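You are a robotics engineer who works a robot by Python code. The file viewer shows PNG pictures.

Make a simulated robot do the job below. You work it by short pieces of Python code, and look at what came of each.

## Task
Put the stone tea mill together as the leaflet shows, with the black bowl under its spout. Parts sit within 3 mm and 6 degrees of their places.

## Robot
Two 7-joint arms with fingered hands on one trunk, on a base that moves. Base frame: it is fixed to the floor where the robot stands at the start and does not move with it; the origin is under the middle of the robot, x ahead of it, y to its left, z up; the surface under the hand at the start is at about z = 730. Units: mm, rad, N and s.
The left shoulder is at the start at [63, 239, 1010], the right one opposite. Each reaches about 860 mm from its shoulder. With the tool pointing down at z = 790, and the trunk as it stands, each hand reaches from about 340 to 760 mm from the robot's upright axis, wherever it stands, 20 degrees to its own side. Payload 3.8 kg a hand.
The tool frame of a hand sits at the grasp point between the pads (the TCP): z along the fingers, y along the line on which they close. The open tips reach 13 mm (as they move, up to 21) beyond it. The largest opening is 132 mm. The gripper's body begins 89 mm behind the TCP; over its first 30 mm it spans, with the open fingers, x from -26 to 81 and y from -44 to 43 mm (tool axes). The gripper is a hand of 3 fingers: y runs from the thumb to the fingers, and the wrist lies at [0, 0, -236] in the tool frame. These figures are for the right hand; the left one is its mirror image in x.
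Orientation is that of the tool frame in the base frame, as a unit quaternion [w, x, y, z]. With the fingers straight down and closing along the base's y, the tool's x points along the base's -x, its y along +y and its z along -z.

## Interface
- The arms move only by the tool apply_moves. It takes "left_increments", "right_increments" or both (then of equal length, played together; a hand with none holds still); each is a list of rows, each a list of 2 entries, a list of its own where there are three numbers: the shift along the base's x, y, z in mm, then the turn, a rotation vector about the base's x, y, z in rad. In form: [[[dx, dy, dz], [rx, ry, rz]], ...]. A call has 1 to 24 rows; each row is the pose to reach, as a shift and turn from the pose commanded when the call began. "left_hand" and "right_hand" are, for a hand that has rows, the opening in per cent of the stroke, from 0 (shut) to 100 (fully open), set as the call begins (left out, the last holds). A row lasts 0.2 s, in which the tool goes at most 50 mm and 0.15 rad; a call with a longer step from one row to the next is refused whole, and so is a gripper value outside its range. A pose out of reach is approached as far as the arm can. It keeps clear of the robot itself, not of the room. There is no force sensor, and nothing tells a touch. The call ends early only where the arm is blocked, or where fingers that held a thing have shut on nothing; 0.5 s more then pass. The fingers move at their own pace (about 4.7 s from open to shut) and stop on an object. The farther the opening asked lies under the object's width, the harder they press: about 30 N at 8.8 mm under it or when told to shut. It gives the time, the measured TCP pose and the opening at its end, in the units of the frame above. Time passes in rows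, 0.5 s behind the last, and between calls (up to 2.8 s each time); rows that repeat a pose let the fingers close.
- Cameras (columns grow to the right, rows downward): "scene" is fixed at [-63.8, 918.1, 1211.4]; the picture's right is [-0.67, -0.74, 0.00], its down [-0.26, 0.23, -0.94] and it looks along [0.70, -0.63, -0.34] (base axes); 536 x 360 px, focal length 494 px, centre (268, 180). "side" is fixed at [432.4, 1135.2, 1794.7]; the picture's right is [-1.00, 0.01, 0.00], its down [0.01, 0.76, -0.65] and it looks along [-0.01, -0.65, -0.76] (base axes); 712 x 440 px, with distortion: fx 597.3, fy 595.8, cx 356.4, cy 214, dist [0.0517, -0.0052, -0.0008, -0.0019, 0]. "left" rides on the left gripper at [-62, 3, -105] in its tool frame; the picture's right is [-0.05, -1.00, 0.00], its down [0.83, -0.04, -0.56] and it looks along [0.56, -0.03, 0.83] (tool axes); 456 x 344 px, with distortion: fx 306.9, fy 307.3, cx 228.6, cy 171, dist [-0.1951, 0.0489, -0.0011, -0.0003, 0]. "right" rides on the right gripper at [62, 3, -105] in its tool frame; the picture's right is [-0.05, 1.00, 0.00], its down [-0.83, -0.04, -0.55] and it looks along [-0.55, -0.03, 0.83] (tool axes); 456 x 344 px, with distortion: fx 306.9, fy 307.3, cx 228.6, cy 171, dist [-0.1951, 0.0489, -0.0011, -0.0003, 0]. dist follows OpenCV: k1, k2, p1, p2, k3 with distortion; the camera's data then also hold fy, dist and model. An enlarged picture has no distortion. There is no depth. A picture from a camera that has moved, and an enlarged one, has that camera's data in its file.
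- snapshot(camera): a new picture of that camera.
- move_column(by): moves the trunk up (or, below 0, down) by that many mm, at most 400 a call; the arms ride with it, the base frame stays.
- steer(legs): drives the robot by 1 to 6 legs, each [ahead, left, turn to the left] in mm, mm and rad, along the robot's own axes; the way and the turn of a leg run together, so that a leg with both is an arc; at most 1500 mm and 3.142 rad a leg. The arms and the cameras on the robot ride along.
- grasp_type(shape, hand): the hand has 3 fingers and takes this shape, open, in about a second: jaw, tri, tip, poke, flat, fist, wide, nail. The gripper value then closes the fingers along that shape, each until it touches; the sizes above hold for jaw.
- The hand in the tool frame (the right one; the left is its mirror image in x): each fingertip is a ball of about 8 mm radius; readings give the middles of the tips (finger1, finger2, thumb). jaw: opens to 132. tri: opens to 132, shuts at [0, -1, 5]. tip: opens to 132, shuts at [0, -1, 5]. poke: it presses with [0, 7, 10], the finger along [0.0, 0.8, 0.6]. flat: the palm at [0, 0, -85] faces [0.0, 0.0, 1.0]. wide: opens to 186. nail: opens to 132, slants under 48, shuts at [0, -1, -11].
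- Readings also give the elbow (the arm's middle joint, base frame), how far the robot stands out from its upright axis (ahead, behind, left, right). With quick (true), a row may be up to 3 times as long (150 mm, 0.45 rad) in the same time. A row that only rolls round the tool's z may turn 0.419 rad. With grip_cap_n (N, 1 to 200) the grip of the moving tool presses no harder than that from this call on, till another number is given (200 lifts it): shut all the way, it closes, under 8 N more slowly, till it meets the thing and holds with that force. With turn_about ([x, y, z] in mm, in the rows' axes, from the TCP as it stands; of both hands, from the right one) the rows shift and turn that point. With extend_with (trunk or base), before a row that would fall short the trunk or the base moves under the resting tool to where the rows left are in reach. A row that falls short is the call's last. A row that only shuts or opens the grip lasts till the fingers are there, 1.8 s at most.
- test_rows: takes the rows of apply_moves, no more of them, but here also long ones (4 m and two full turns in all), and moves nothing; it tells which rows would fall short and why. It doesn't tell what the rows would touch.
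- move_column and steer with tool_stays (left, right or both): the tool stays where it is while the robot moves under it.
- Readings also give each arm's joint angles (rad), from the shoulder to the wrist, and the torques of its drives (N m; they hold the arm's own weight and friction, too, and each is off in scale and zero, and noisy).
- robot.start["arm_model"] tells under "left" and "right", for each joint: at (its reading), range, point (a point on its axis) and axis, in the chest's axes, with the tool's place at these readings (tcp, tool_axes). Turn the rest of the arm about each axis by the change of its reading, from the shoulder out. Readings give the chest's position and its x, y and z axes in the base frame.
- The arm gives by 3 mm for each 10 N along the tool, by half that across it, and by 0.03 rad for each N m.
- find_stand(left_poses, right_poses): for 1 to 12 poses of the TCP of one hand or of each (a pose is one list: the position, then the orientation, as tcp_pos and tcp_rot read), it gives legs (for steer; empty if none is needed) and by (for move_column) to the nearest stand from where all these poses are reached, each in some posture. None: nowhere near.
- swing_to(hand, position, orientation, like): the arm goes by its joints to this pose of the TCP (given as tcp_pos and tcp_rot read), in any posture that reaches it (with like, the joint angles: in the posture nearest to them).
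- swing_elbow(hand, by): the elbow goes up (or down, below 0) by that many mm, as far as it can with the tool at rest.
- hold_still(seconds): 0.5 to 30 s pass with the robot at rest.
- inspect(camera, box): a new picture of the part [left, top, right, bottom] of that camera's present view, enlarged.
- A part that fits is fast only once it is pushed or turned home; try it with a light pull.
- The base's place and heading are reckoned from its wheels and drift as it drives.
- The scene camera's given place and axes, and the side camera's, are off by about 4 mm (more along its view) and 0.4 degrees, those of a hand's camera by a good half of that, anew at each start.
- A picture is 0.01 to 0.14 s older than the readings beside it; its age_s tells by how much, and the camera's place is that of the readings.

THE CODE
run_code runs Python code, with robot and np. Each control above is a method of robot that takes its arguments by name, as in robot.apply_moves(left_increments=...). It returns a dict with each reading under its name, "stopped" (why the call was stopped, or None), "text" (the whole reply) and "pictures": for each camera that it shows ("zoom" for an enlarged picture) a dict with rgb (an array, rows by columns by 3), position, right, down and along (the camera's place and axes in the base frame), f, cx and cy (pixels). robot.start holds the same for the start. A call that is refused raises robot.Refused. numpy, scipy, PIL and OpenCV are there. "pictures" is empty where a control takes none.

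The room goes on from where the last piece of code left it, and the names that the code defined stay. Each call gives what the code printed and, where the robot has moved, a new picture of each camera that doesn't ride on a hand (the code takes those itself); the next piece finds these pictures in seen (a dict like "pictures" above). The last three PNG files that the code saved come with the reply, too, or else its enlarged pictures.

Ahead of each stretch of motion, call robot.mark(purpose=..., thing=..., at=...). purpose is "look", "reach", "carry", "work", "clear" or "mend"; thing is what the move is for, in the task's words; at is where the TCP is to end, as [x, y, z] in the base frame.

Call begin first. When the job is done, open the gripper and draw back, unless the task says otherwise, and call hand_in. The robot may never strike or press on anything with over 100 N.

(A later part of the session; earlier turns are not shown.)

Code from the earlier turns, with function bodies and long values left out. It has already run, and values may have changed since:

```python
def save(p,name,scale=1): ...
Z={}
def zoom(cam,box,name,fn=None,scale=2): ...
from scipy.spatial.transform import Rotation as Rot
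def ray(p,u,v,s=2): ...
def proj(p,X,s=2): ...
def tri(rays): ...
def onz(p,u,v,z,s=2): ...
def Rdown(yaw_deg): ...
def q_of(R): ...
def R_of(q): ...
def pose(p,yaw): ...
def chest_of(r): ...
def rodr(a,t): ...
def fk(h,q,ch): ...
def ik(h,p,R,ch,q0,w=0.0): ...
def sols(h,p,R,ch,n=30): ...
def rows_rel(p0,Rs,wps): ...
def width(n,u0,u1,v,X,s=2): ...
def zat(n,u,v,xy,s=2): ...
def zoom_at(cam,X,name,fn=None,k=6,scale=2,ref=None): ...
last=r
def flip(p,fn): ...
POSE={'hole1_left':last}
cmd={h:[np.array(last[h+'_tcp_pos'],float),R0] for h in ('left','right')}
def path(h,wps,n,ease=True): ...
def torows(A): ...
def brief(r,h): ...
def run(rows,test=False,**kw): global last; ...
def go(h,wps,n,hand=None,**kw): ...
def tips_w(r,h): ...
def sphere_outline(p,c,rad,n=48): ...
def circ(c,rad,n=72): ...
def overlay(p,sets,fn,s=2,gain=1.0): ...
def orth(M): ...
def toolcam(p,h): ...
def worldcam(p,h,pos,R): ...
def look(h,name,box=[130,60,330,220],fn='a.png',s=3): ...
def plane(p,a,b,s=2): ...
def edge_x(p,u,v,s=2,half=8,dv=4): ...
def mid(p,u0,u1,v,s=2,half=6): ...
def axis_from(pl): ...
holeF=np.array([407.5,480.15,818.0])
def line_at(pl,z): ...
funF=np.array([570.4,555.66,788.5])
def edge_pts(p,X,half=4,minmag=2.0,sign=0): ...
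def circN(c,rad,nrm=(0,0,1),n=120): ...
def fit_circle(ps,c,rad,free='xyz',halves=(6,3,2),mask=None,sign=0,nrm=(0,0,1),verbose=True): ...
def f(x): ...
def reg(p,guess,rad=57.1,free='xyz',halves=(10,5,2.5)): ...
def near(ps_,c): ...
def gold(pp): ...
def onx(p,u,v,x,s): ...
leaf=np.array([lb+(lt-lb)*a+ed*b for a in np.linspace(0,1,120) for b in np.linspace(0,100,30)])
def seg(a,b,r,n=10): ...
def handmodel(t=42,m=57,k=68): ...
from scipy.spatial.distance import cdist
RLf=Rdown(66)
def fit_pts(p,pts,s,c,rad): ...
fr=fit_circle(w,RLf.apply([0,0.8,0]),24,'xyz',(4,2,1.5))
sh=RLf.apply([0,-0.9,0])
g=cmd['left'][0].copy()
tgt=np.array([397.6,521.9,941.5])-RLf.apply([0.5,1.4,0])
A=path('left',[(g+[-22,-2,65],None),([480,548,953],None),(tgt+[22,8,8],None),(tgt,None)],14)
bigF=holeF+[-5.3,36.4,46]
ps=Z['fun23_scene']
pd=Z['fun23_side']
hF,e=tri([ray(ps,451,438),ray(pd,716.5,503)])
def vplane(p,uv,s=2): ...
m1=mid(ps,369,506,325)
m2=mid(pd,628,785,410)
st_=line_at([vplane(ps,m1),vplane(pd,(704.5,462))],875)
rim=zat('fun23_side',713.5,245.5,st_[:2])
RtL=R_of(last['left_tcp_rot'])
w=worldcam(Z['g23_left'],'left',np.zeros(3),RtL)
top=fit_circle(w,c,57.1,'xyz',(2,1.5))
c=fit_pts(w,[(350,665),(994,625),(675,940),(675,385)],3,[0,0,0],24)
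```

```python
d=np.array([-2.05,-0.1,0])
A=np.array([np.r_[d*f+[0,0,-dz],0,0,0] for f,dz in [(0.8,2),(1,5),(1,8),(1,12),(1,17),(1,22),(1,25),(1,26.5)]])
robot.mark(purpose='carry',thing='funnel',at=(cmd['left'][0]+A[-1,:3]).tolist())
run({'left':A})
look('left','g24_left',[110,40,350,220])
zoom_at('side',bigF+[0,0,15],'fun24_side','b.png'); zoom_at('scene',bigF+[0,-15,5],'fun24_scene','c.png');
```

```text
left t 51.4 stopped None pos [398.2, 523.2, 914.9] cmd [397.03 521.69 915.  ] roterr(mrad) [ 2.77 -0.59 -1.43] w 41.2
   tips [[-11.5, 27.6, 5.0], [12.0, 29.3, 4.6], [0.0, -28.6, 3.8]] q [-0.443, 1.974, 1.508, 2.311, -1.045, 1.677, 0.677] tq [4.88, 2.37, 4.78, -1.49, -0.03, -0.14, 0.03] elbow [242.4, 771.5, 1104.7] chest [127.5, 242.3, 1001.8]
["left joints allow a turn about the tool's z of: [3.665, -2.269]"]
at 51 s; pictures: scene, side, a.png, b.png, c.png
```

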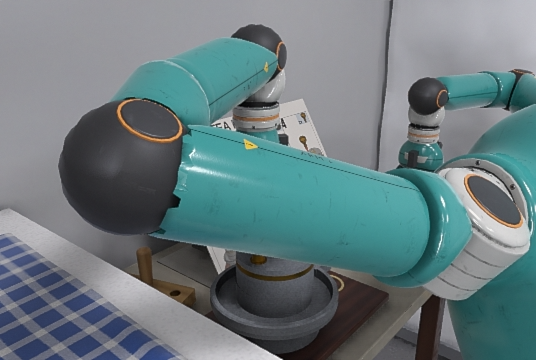

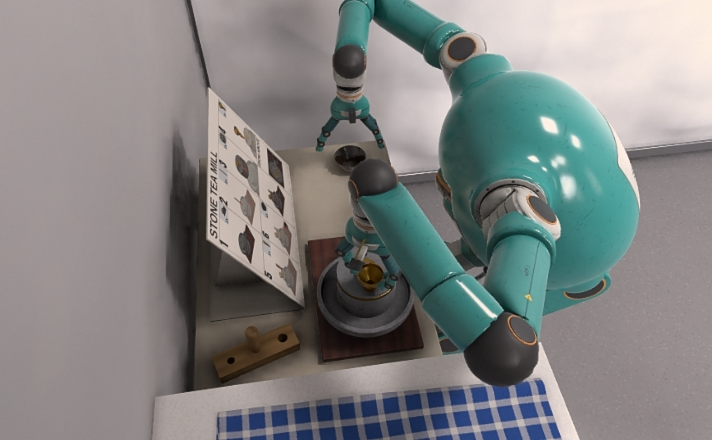

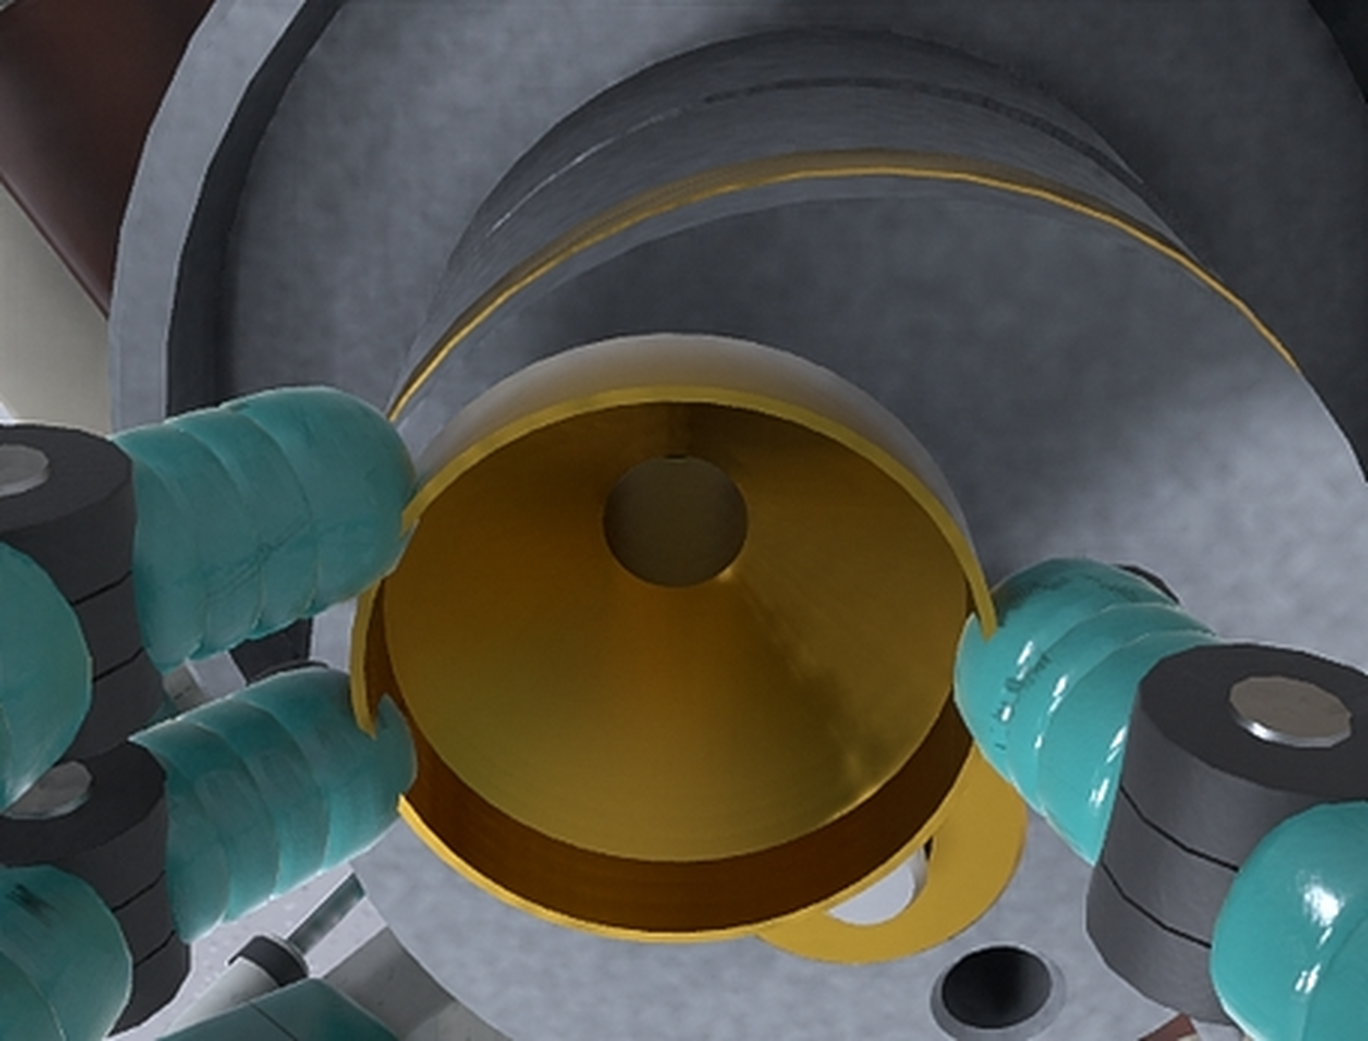

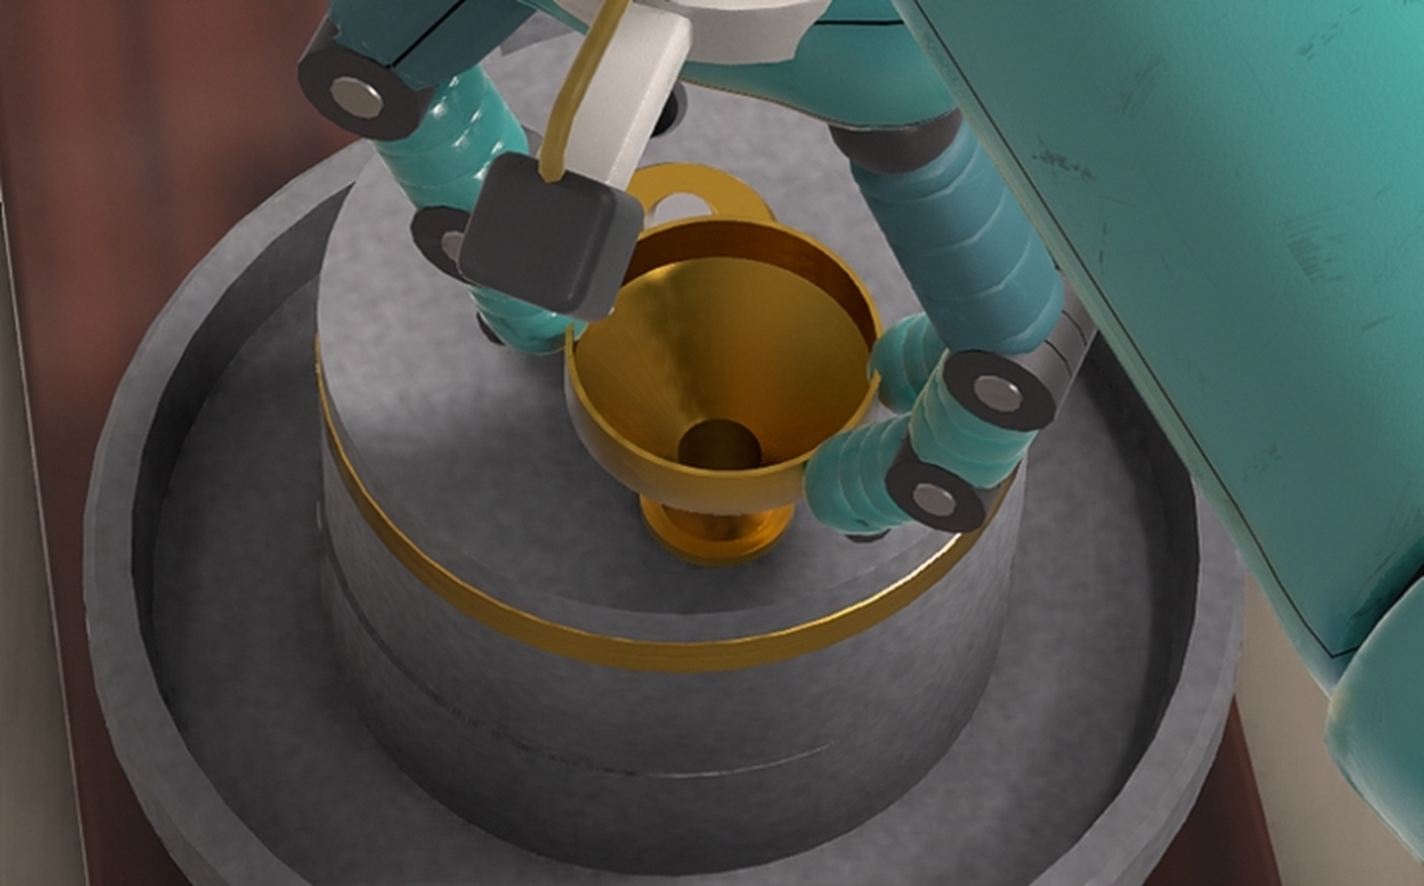

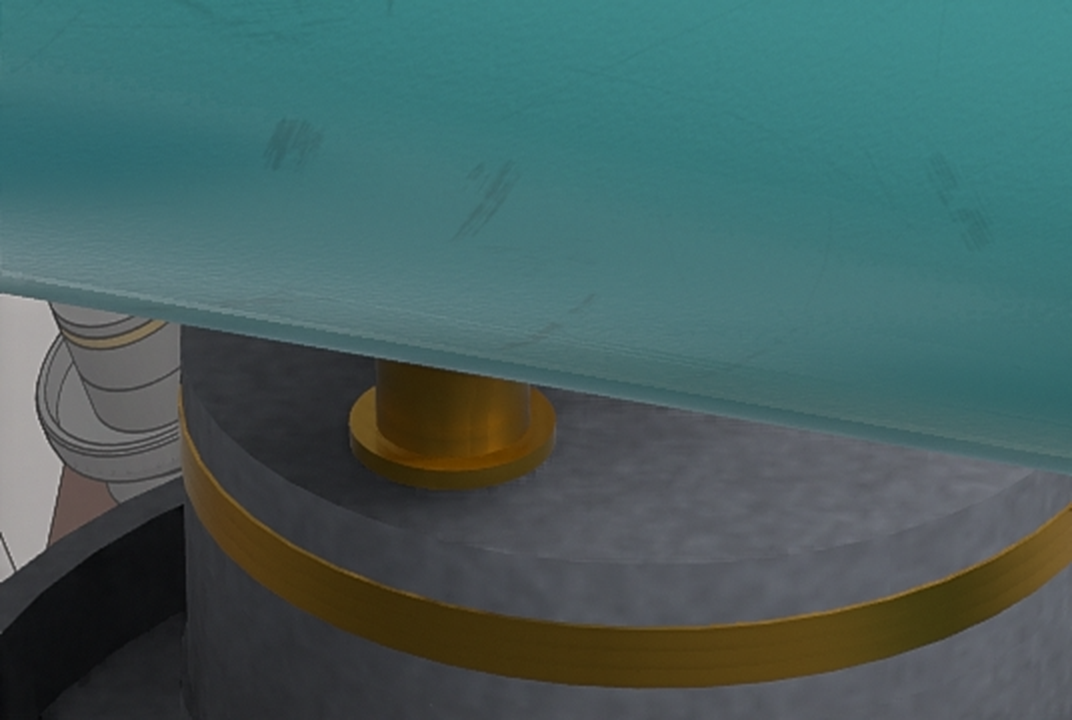

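```python
robot.mark(purpose='clear',thing='funnel',at=(cmd['left'][0]+[0,0,35]).tolist())
run({'left':np.zeros((1,6))},left_hand=46)
hanF=np.array([620.0,578.9,817.1]); hg=hanF-[7,-6.2,-9.3]-RLf.apply([0,1.7,0])
g=cmd['left'][0].copy()
A=path('left',[(g+[0,0,22],None),(g+[40,10,36],None),([540,565,915],None),(hg+[-10,-2,45],None),(hg+[0,0,22],None)],14)
if last['left_gripper_width']>50 and run({'left':A},test=True):
    robot.mark(purpose='reach',thing='wooden handle',at=(hg-[0,0,13]).tolist())
    run({'left':A})
look('left','g25_left',[110,40,350,220])
zoom_at('side',hanF,'han25_side','b.png'); zoom_at('scene',hanF-[0,0,10],'han25_scene','c.png');
```

```text
left t 52.6 stopped None pos [399.0, 522.3, 914.0] cmd [397.03 521.69 915.  ] roterr(mrad) [ 2.77 -0.59 -1.43] w 59.9
   tips [[-13.0, 38.9, 4.9], [12.4, 38.4, 5.0], [0.0, -38.0, 4.0]] q [-0.445, 1.974, 1.506, 2.313, -1.045, 1.676, 0.677] tq [6.05, 2.45, 5.86, -2.54, -0.11, 0.04, 0.04] elbow [242.4, 771.5, 1104.7] chest [127.5, 242.3, 1001.8]
["left joints allow a turn about the tool's z of: [3.665, -2.269]"]
every row is in reach
left t 55.7 stopped None pos [617.6, 585.1, 847.9] cmd [614.55 584.41 848.4 ] roterr(mrad) [ 3.35  2.18 -1.43] w 59.8
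   tips [[-13.0, 38.9, 4.9], [12.4, 38.4, 5.0], [0.0, -38.0, 4.0]] q [-0.785, 2.344, 1.398, 1.477, -1.25, 1.492, 0.108] tq [13.29, -1.56, 7.46, -1.07, -0.23, -0.08, 0.05] elbow [345.5, 708.6, 1095.8] chest [127.6, 242.3, 1001.7]
["left joints allow a turn about the tool's z of: [3.142, -2.967]"]
at 56 s; pictures: scene, side, a.png, b.png, c.png
```

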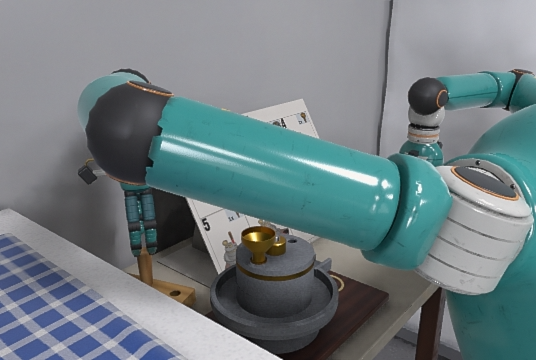

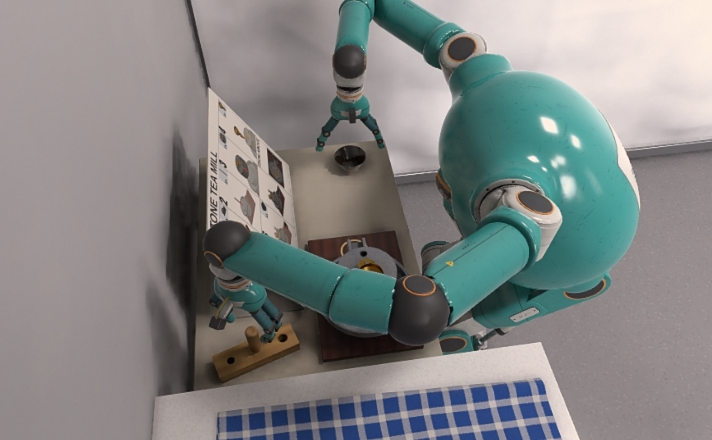

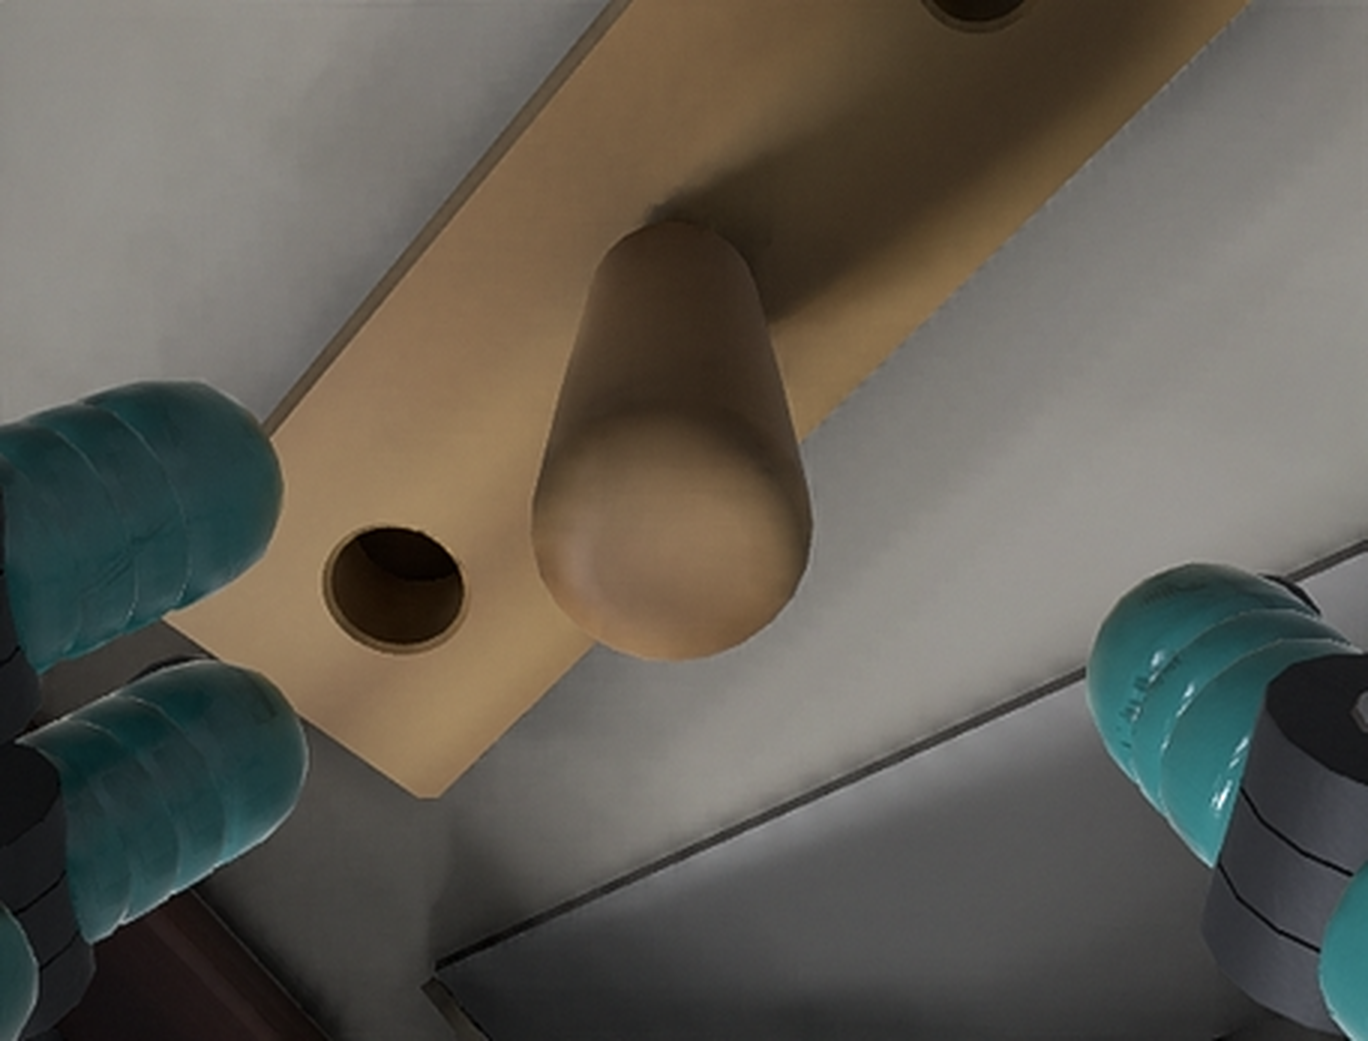

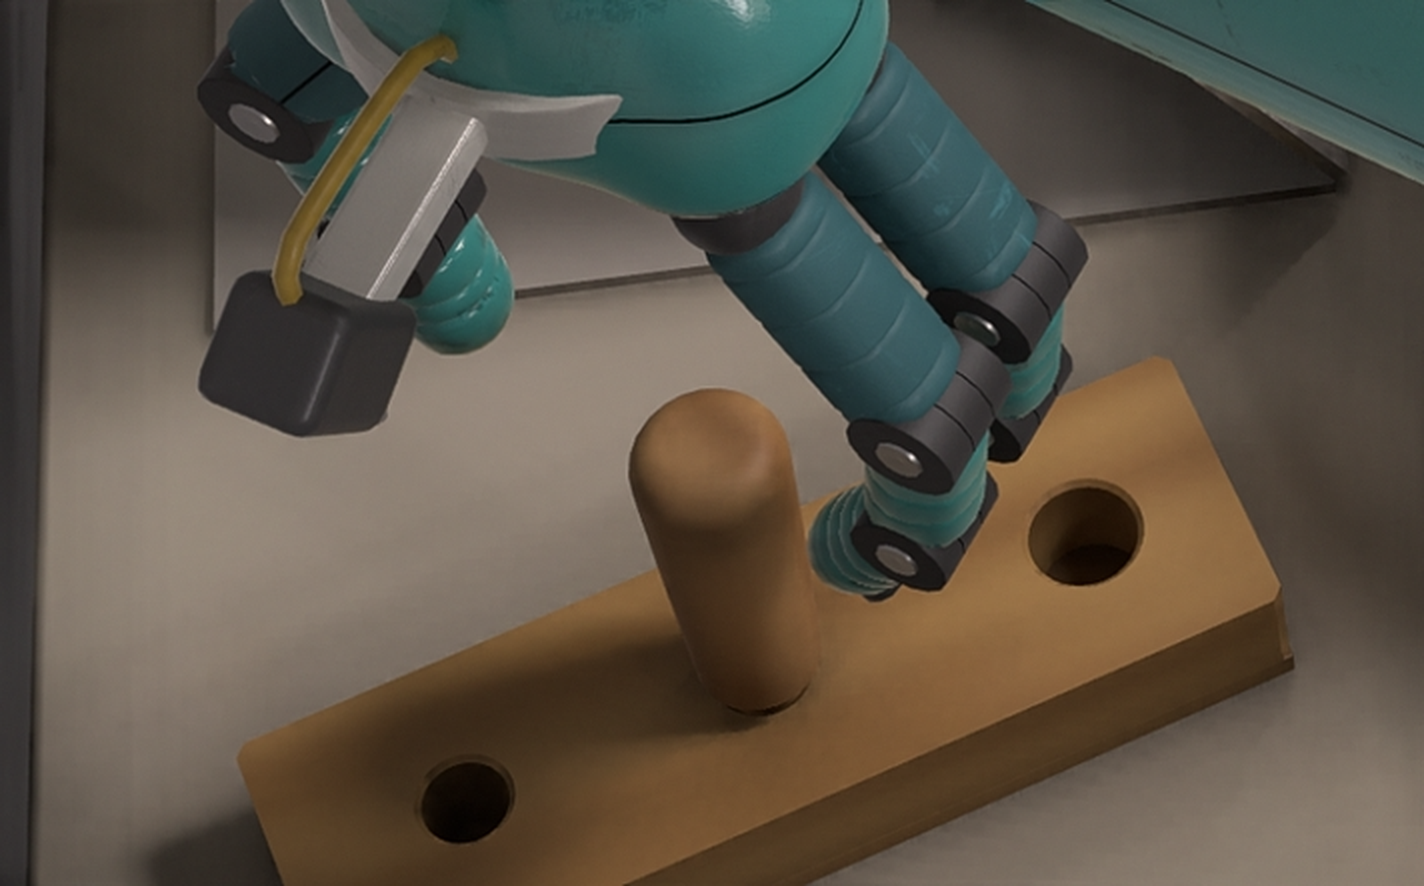

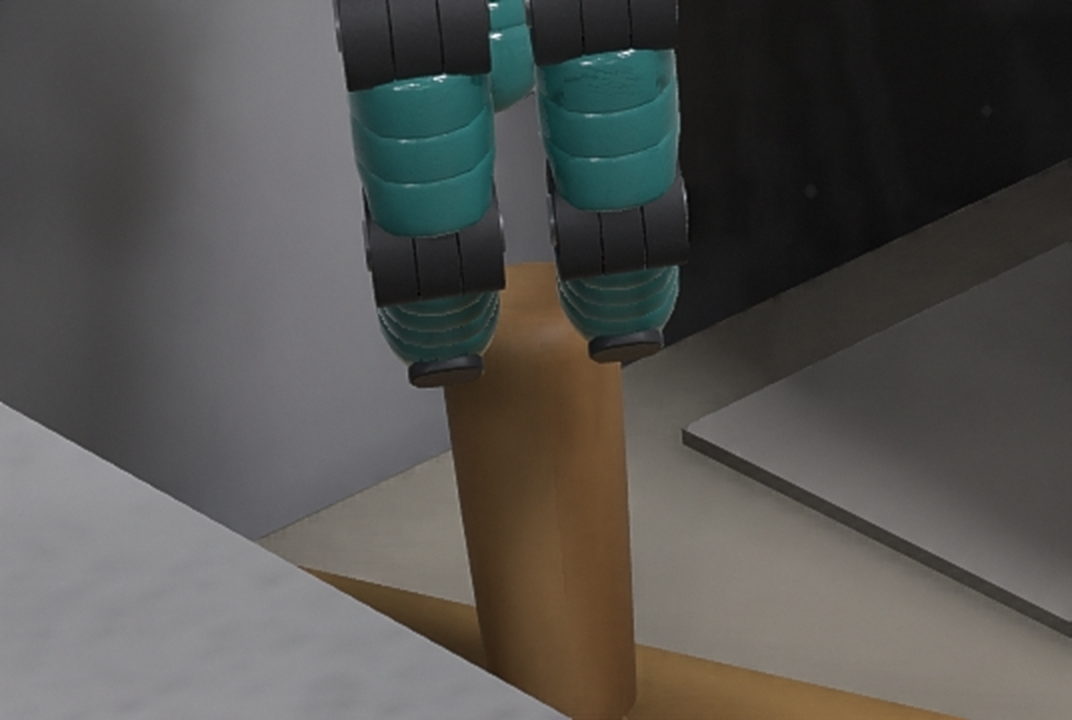

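```python
RtL=R_of(last['left_tcp_rot']); w=worldcam(Z['g25_left'],'left',np.zeros(3),RtL)
ps=Z['han25_scene']; pd=Z['han25_side']
# TCP in the fixed cameras' frame, from the thumb and finger 1
for t,a,b in (([0,-38.8,4.4],(459,299),(482,52)),([-12,38.3,5],(864,540),(437,312))):
    X,e=tri([ray(pd,*a),ray(ps,*b)]); print(X-RtL.apply(t),e)
pts=[([570.3,555.5,746],ray(w,396,589,3)),([665.7,602,746],ray(w,975,-35,3))]
ax=line_at([vplane(ps,mid(ps,449,624,420)),vplane(pd,mid(pd,640,800,510))],800); print('axis',ax)
for z in (-90,-92,-94): print(z,onz(w,396,589,z,3)+ax-[570.3,555.5,800], 'head',onz(w,672,535,z+66,3), RtL.inv().apply(onz(w,672,535,z+66,3)))
# lateral check against the funnel grasp, same heading
for n,a,b,X in (('fun19_scene',(482,450),(660,418),funF),('han25_scene',(446,372),(626,347),ax)):
    Rn=R_of(POSE['g19_left' if n[0]=='f' else 'g25_left']['left_tcp_rot']); o,d=ray(Z[n],(a[0]+b[0])/2,(a[1]+b[1])/2)
    o=Rn.inv().apply(o-X); d=Rn.inv().apply(d); yy=(40.4-2.5 if n[0]=='f' else 38.4-1.5)+5
    print(n,o+d*(yy-o[1])/d[1])
```

```text
[621.32 580.46 841.46] [0.5 0.5]
[621.51 579.78 841.18] [0.17 0.17]
   edges 448.0 624.0 420
   edges 638.0 800.25 510
axis [621.09 579.02 800.  ]
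-90 [  0.51   0.81 -90.  ] head [ -1.18   1.22 -24.  ] [-0.58  1.49 24.01]
-92 [ -0.23  -0.03 -92.  ] head [ -1.54   0.31 -26.  ] [ 0.4   1.44 26.  ]
-94 [ -0.97  -0.87 -94.  ] head [ -1.89  -0.59 -28.  ] [ 1.37  1.4  28.  ]
fun19_scene [ -0.3   42.9  -13.95]
han25_scene [ -0.96  41.9  -29.08]
at 56 s; pictures: none, as the robot has not moved
```

```python
g=cmd['left'][0]+RLf.apply([0.6,-0.5,0])+[0,0,-37]
robot.mark(purpose='reach',thing='wooden handle',at=g.tolist())
go('left',[(g,None)],5,hand=25)
look('left','g26_left',[110,40,350,220],None)
run({'left':np.zeros((4,6))},left_hand=0,grip_cap_n=10)
look('left','g27_left',[110,40,350,220])
zoom_at('side',hanF,'han27_side','b.png'); zoom_at('scene',hanF-[0,0,10],'han27_scene','c.png');
```

```text
left t 57.2 stopped None pos [616.7, 583.4, 811.1] cmd [614.77 583.66 811.4 ] roterr(mrad) [ 2.77 -0.59 -1.43] w 31.7
   tips [[-12.1, 24.9, 4.6], [12.3, 24.1, 5.5], [0.2, -25.1, 4.5]] q [-0.859, 2.347, 1.391, 1.51, -1.279, 1.407, 0.127] tq [13.84, -2.12, 7.5, -1.05, -0.09, 0.03, 0.01] elbow [351.3, 713.0, 1089.5] chest [127.6, 242.3, 1001.4]
["left joints allow a turn about the tool's z of: [3.142, -2.793]"]
left t 59.3 stopped None pos [616.7, 583.3, 811.3] cmd [614.77 583.66 811.4 ] roterr(mrad) [ 2.77 -0.59 -1.43] w 15.3
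   tips [[-12.5, 15.2, 5.0], [11.8, 13.1, 5.0], [-0.5, -18.3, 3.6]] q [-0.857, 2.347, 1.391, 1.51, -1.279, 1.407, 0.127] tq [13.79, -1.44, 7.71, -1.24, -0.09, -0.05, 0.04] elbow [351.3, 713.0, 1089.5] chest [127.6, 242.3, 1001.4]
["left joints allow a turn about the tool's z of: [3.142, -2.793]"]
at 59 s; pictures: scene, side, a.png, b.png, c.png
```

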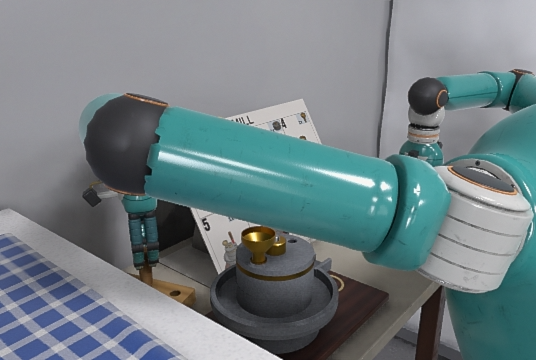

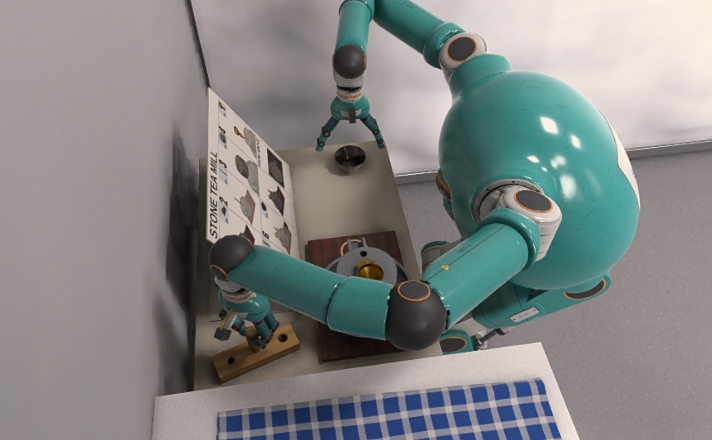

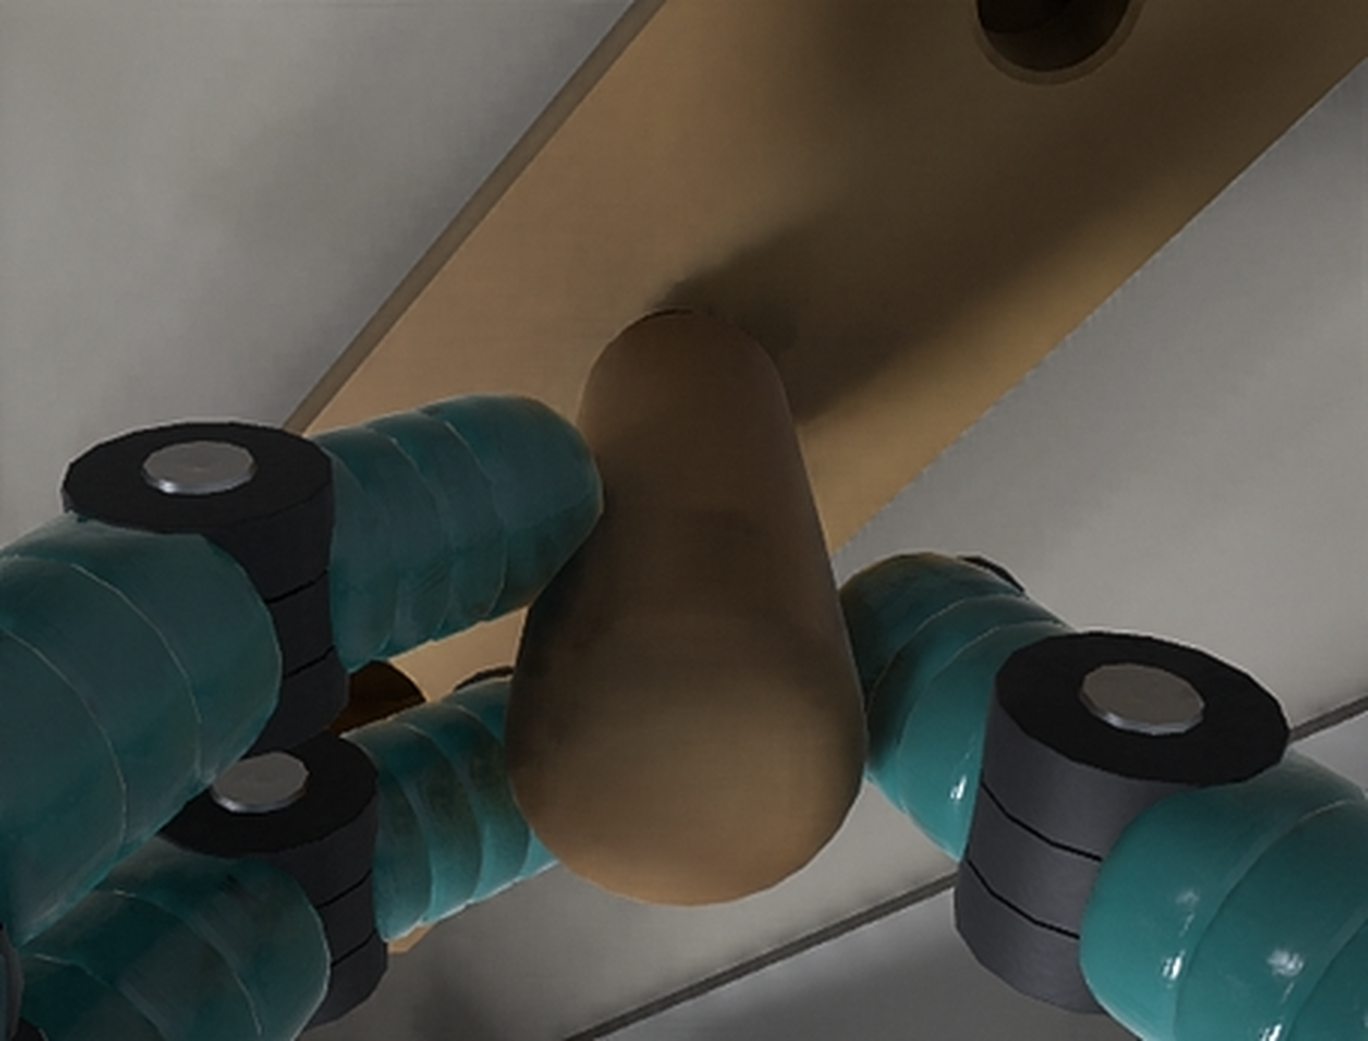

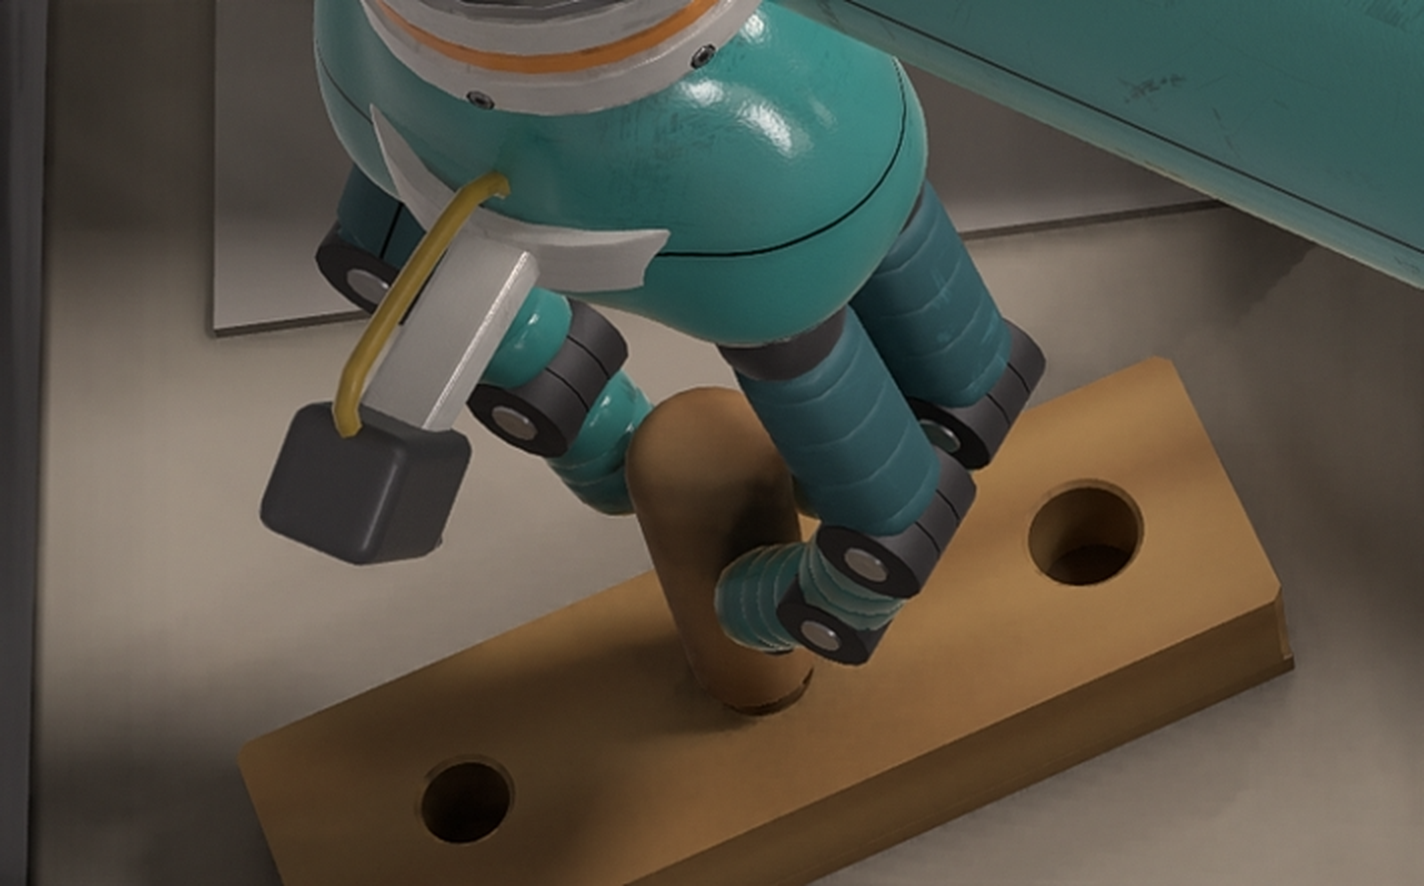

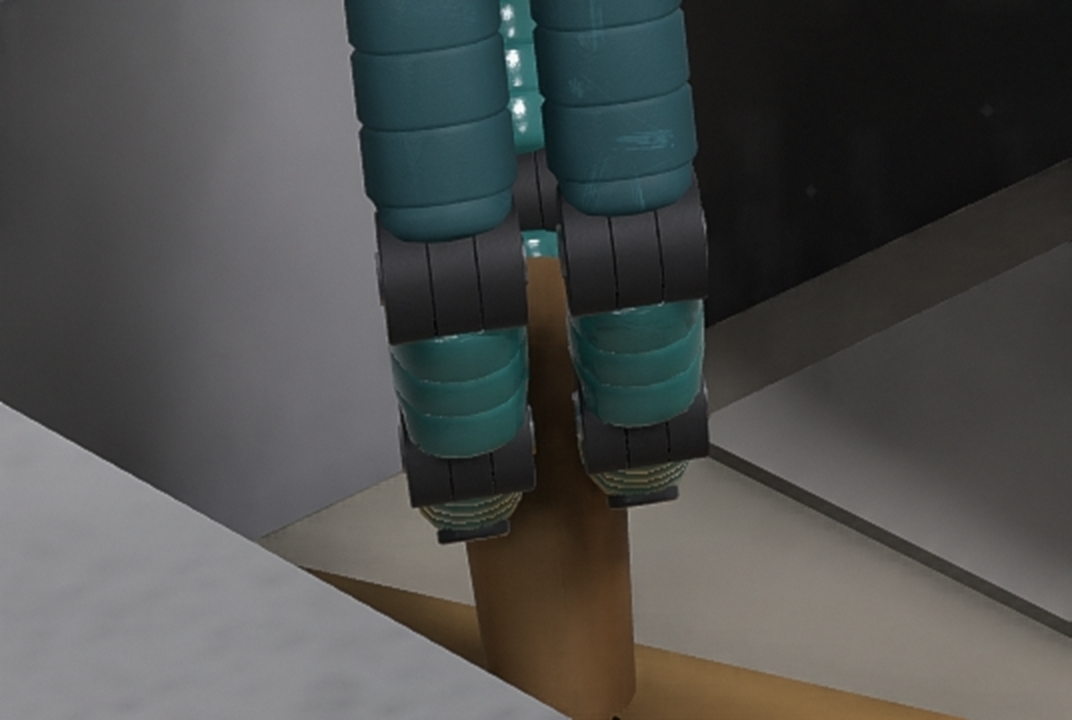

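```python
han_grasp=cmd['left'][0].copy()
robot.mark(purpose='carry',thing='wooden handle',at=[407.5,444.5,929])
go('left',[(han_grasp+[0,0,55],None)],6)
look('left','g28_left',[110,40,350,220])
zoom_at('side',hanF,'han28_side','b.png'); zoom_at('scene',hanF-[0,0,10],'han28_scene','c.png');
```

```text
left t 61.0 stopped None pos [617.1, 584.4, 866.6] cmd [614.77 583.66 866.4 ] roterr(mrad) [ 1.09 -1.68 -1.43] w 14.6
   tips [[-12.5, 15.2, 5.0], [11.8, 13.1, 5.0], [-0.5, -18.3, 3.6]] q [-0.745, 2.342, 1.4, 1.466, -1.236, 1.531, 0.106] tq [13.77, -1.11, 7.61, -1.23, -0.13, 0.07, 0.03] elbow [344.1, 710.0, 1105.5] chest [127.6, 242.2, 1001.4]
["left joints allow a turn about the tool's z of: [3.142, -2.967]"]
at 61 s; pictures: scene, side, a.png, b.png, c.png
```

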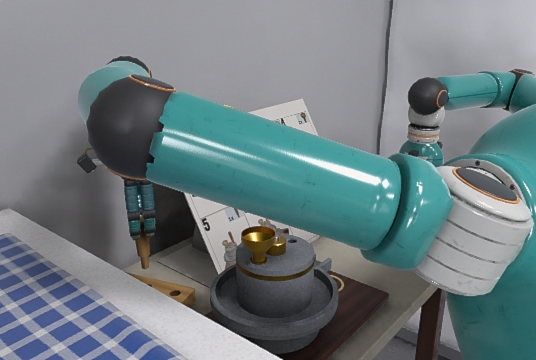

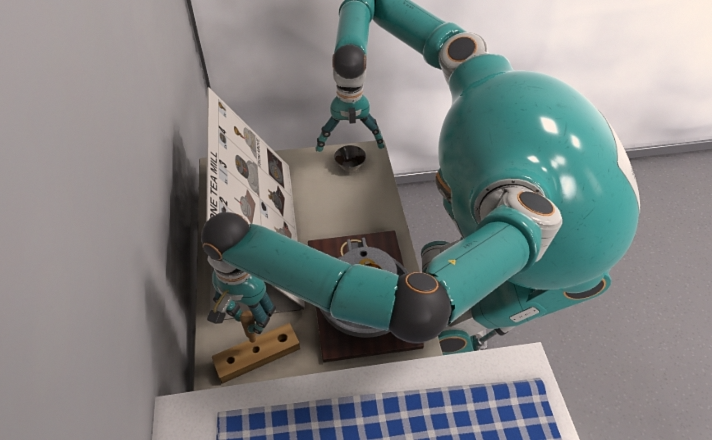

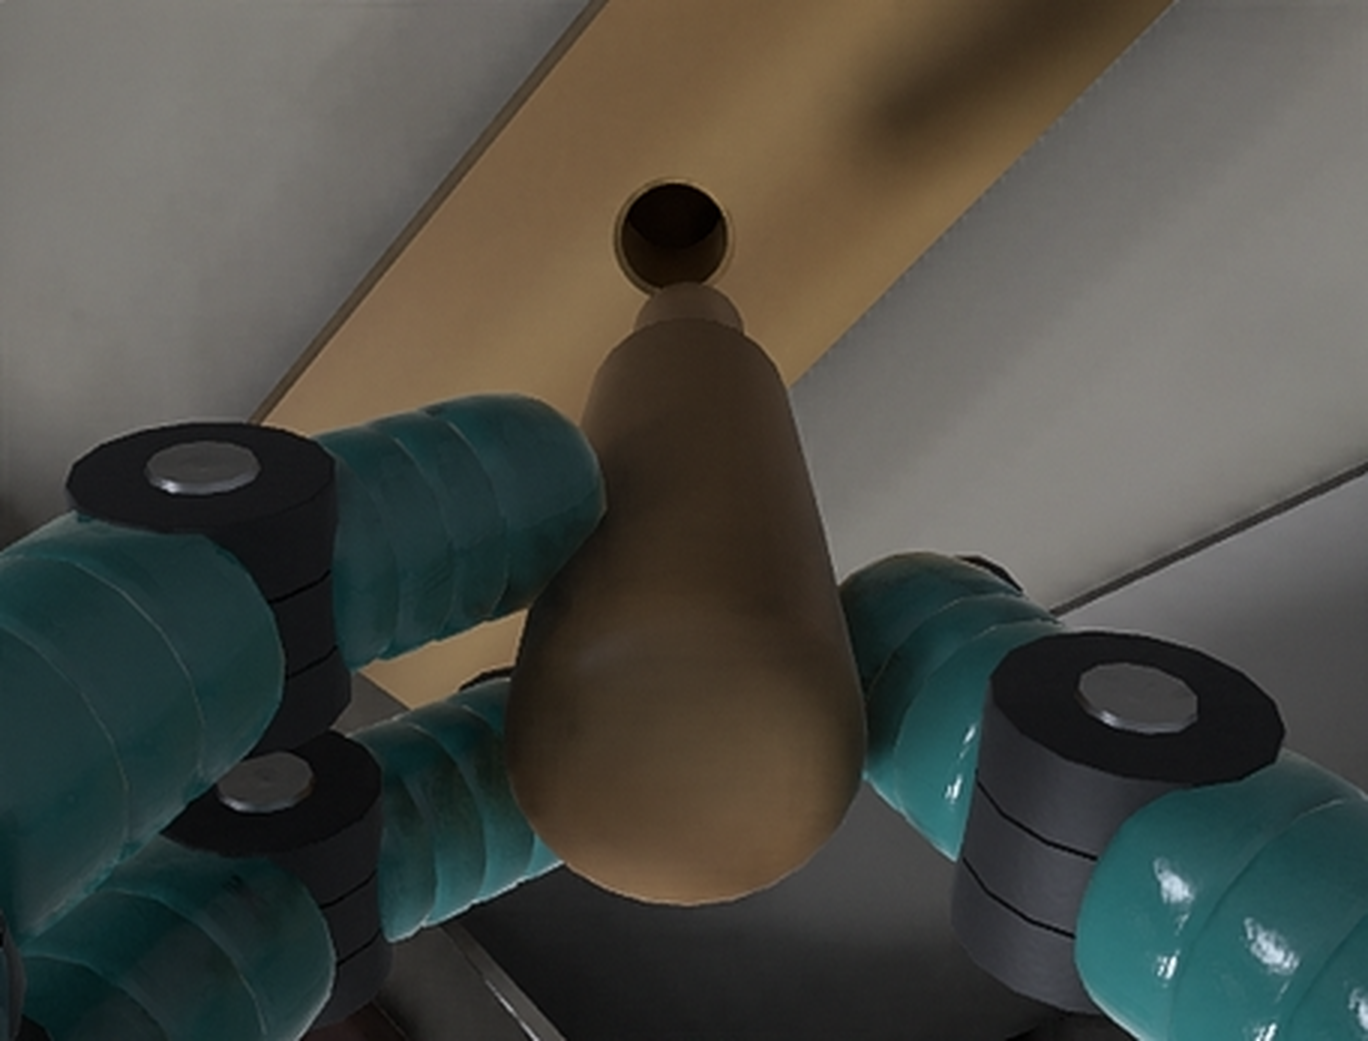

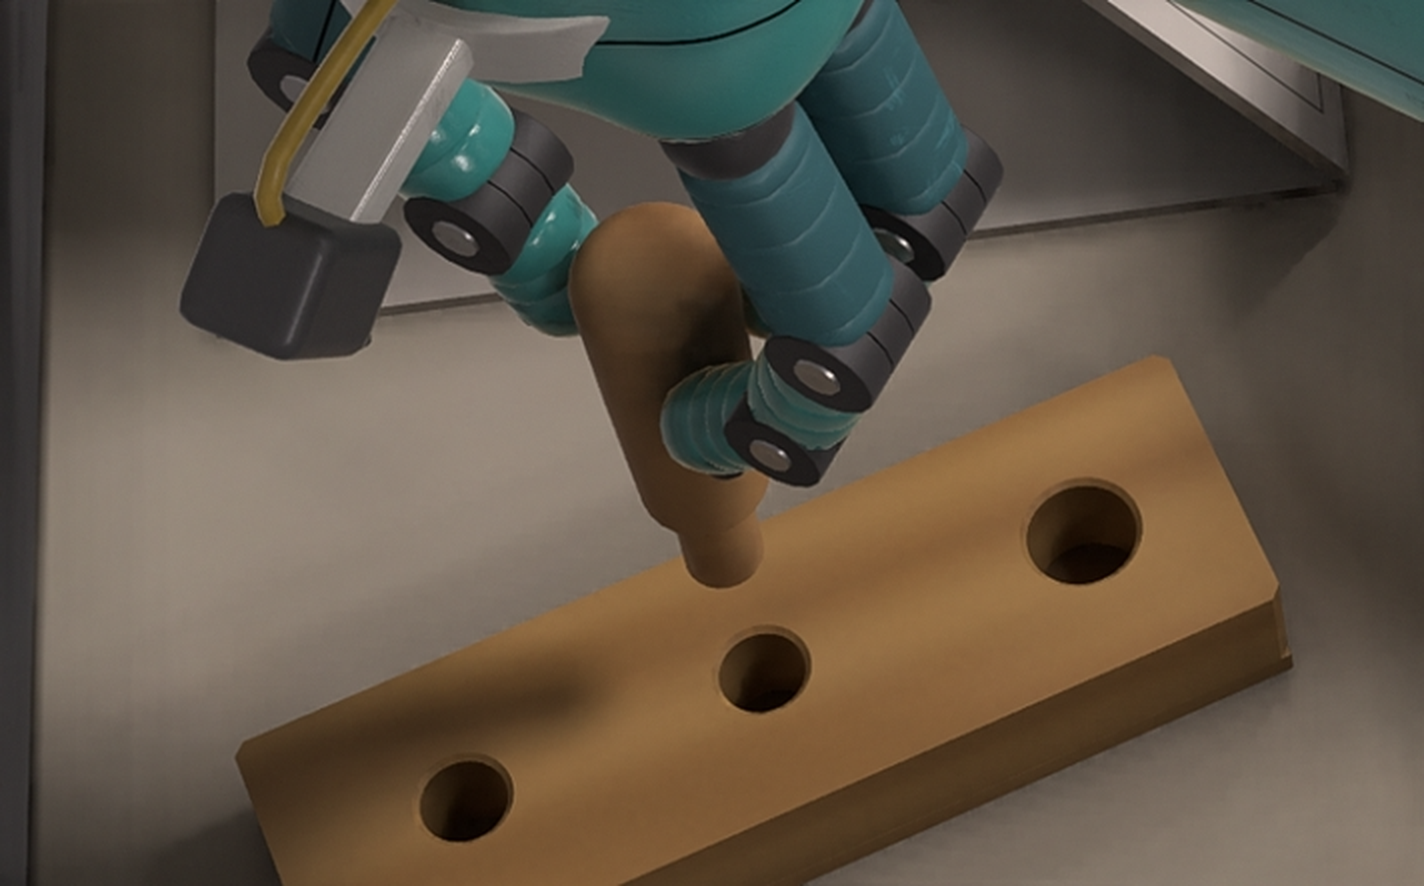

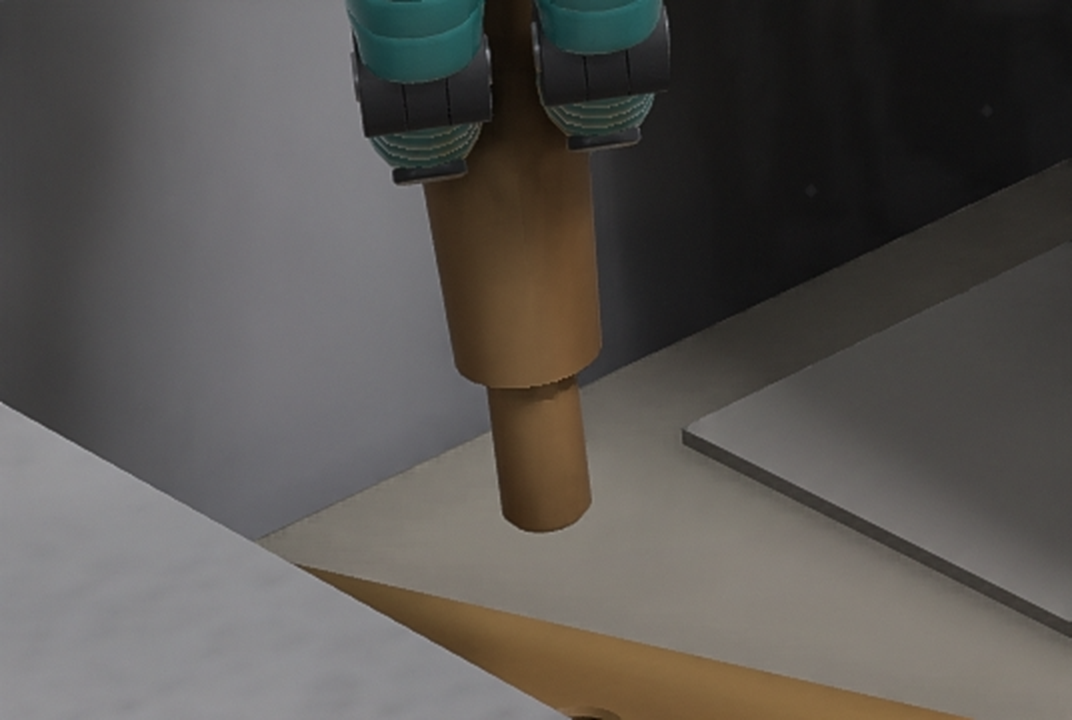

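```python
RtL=R_of(last['left_tcp_rot']); ph=worldcam(Z['g28_left'],'left',np.zeros(3),RtL)
ps=Z['han28_scene']; pd=Z['han28_side']
P1=plane(ps,mid(ps,426,592,200),mid(ps,499,590,495)); P2=plane(pd,(655,282),(722.5,552)); P3=plane(ph,mid(ph,505,866,745,3),mid(ph,588,793,400,3),3)
a1=axis_from([P1,P2]);a2=axis_from([P1,P3]); print(a1*1000,a2*1000)
tipF,e=tri([ray(ps,546,509),ray(pd,722.5,552)]); shF,e2=tri([ray(ps,527.5,353),ray(pd,703,478)]); print(tipF,e,shF,e2)
tipw=onz(ph,690,333,-80.5,3); print(tipw, 'rack hole',onz(ph,674,236,-112.5,3), tipF-onz(pd,763,669,746))
htip_t=RtL.inv().apply(tipw+[0,0,-1.5])
a=(a1+2*a2)/3; rv=np.cross(a,[0,0,1]); print(rv)
Rh=Rot.from_rotvec(rv)*RLf
smallC=np.array([399.08,521.79,941.5])+[7.9,-76.2,-67.2]+[0.5,0,-1]
tgt=smallC+[0,0,12]-Rh.apply(htip_t); print(tgt)
g=cmd['left'][0].copy()
A=path('left',[(g+[-45,-18,55],None),([495,490,972],Rh),(tgt+[30,8,9],Rh),(tgt,Rh)],16)
H=handmodel(18,33,52)
for r_ in A:
    X=RLf.apply(H[:,:3])+g+r_[:3]+[6,-6,-8]; print((g+r_[:3]),round((cdist(X,leaf).min(1)-H[:,3]).min()))
ok=run({'left':A},test=True)
```

```text
edges 426.0 592.75 200
   edges 500.0 591.5 495
   edges 502.25 867.5 745
   edges 588.0 789.0 400
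[-19.62  33.62 999.24] [ -4.13  26.18 999.65]
[622.39 578.43 782.42] [0.26 0.26] [621.95 579.32 807.68] [0.45 0.45]
[  0.31  -1.18 -80.5 ] rack hole [  -0.65    1.31 -112.5 ] [ 1.81 -1.35 36.42]
[ 0.03  0.01 -0.  ]
[408.07 444.51 967.3 ]
[612.61 583.29 869.5 ] 52
[606.13 581.79 878.64] 52
[595.27 578.11 893.19] 46
[581.26 571.75 909.92] 42
[567.13 564.1  923.78] 45
[553.25 552.84 936.63] 52
[539.5  537.98 948.89] 64
[525.46 521.32 959.55] 80
[510.69 504.67 967.6 ] 98
[494.78 489.82 972.03] 115
[477.08 475.79 974.18] 133
[457.82 462.39 975.72] 152
[437.8  452.41 976.3 ] 171
[421.57 447.32 972.73] 183
[411.47 445.09 968.7 ] 190
[408.07 444.51 967.3 ] 193
every row is in reach
at 61 s; pictures: scene, side
```

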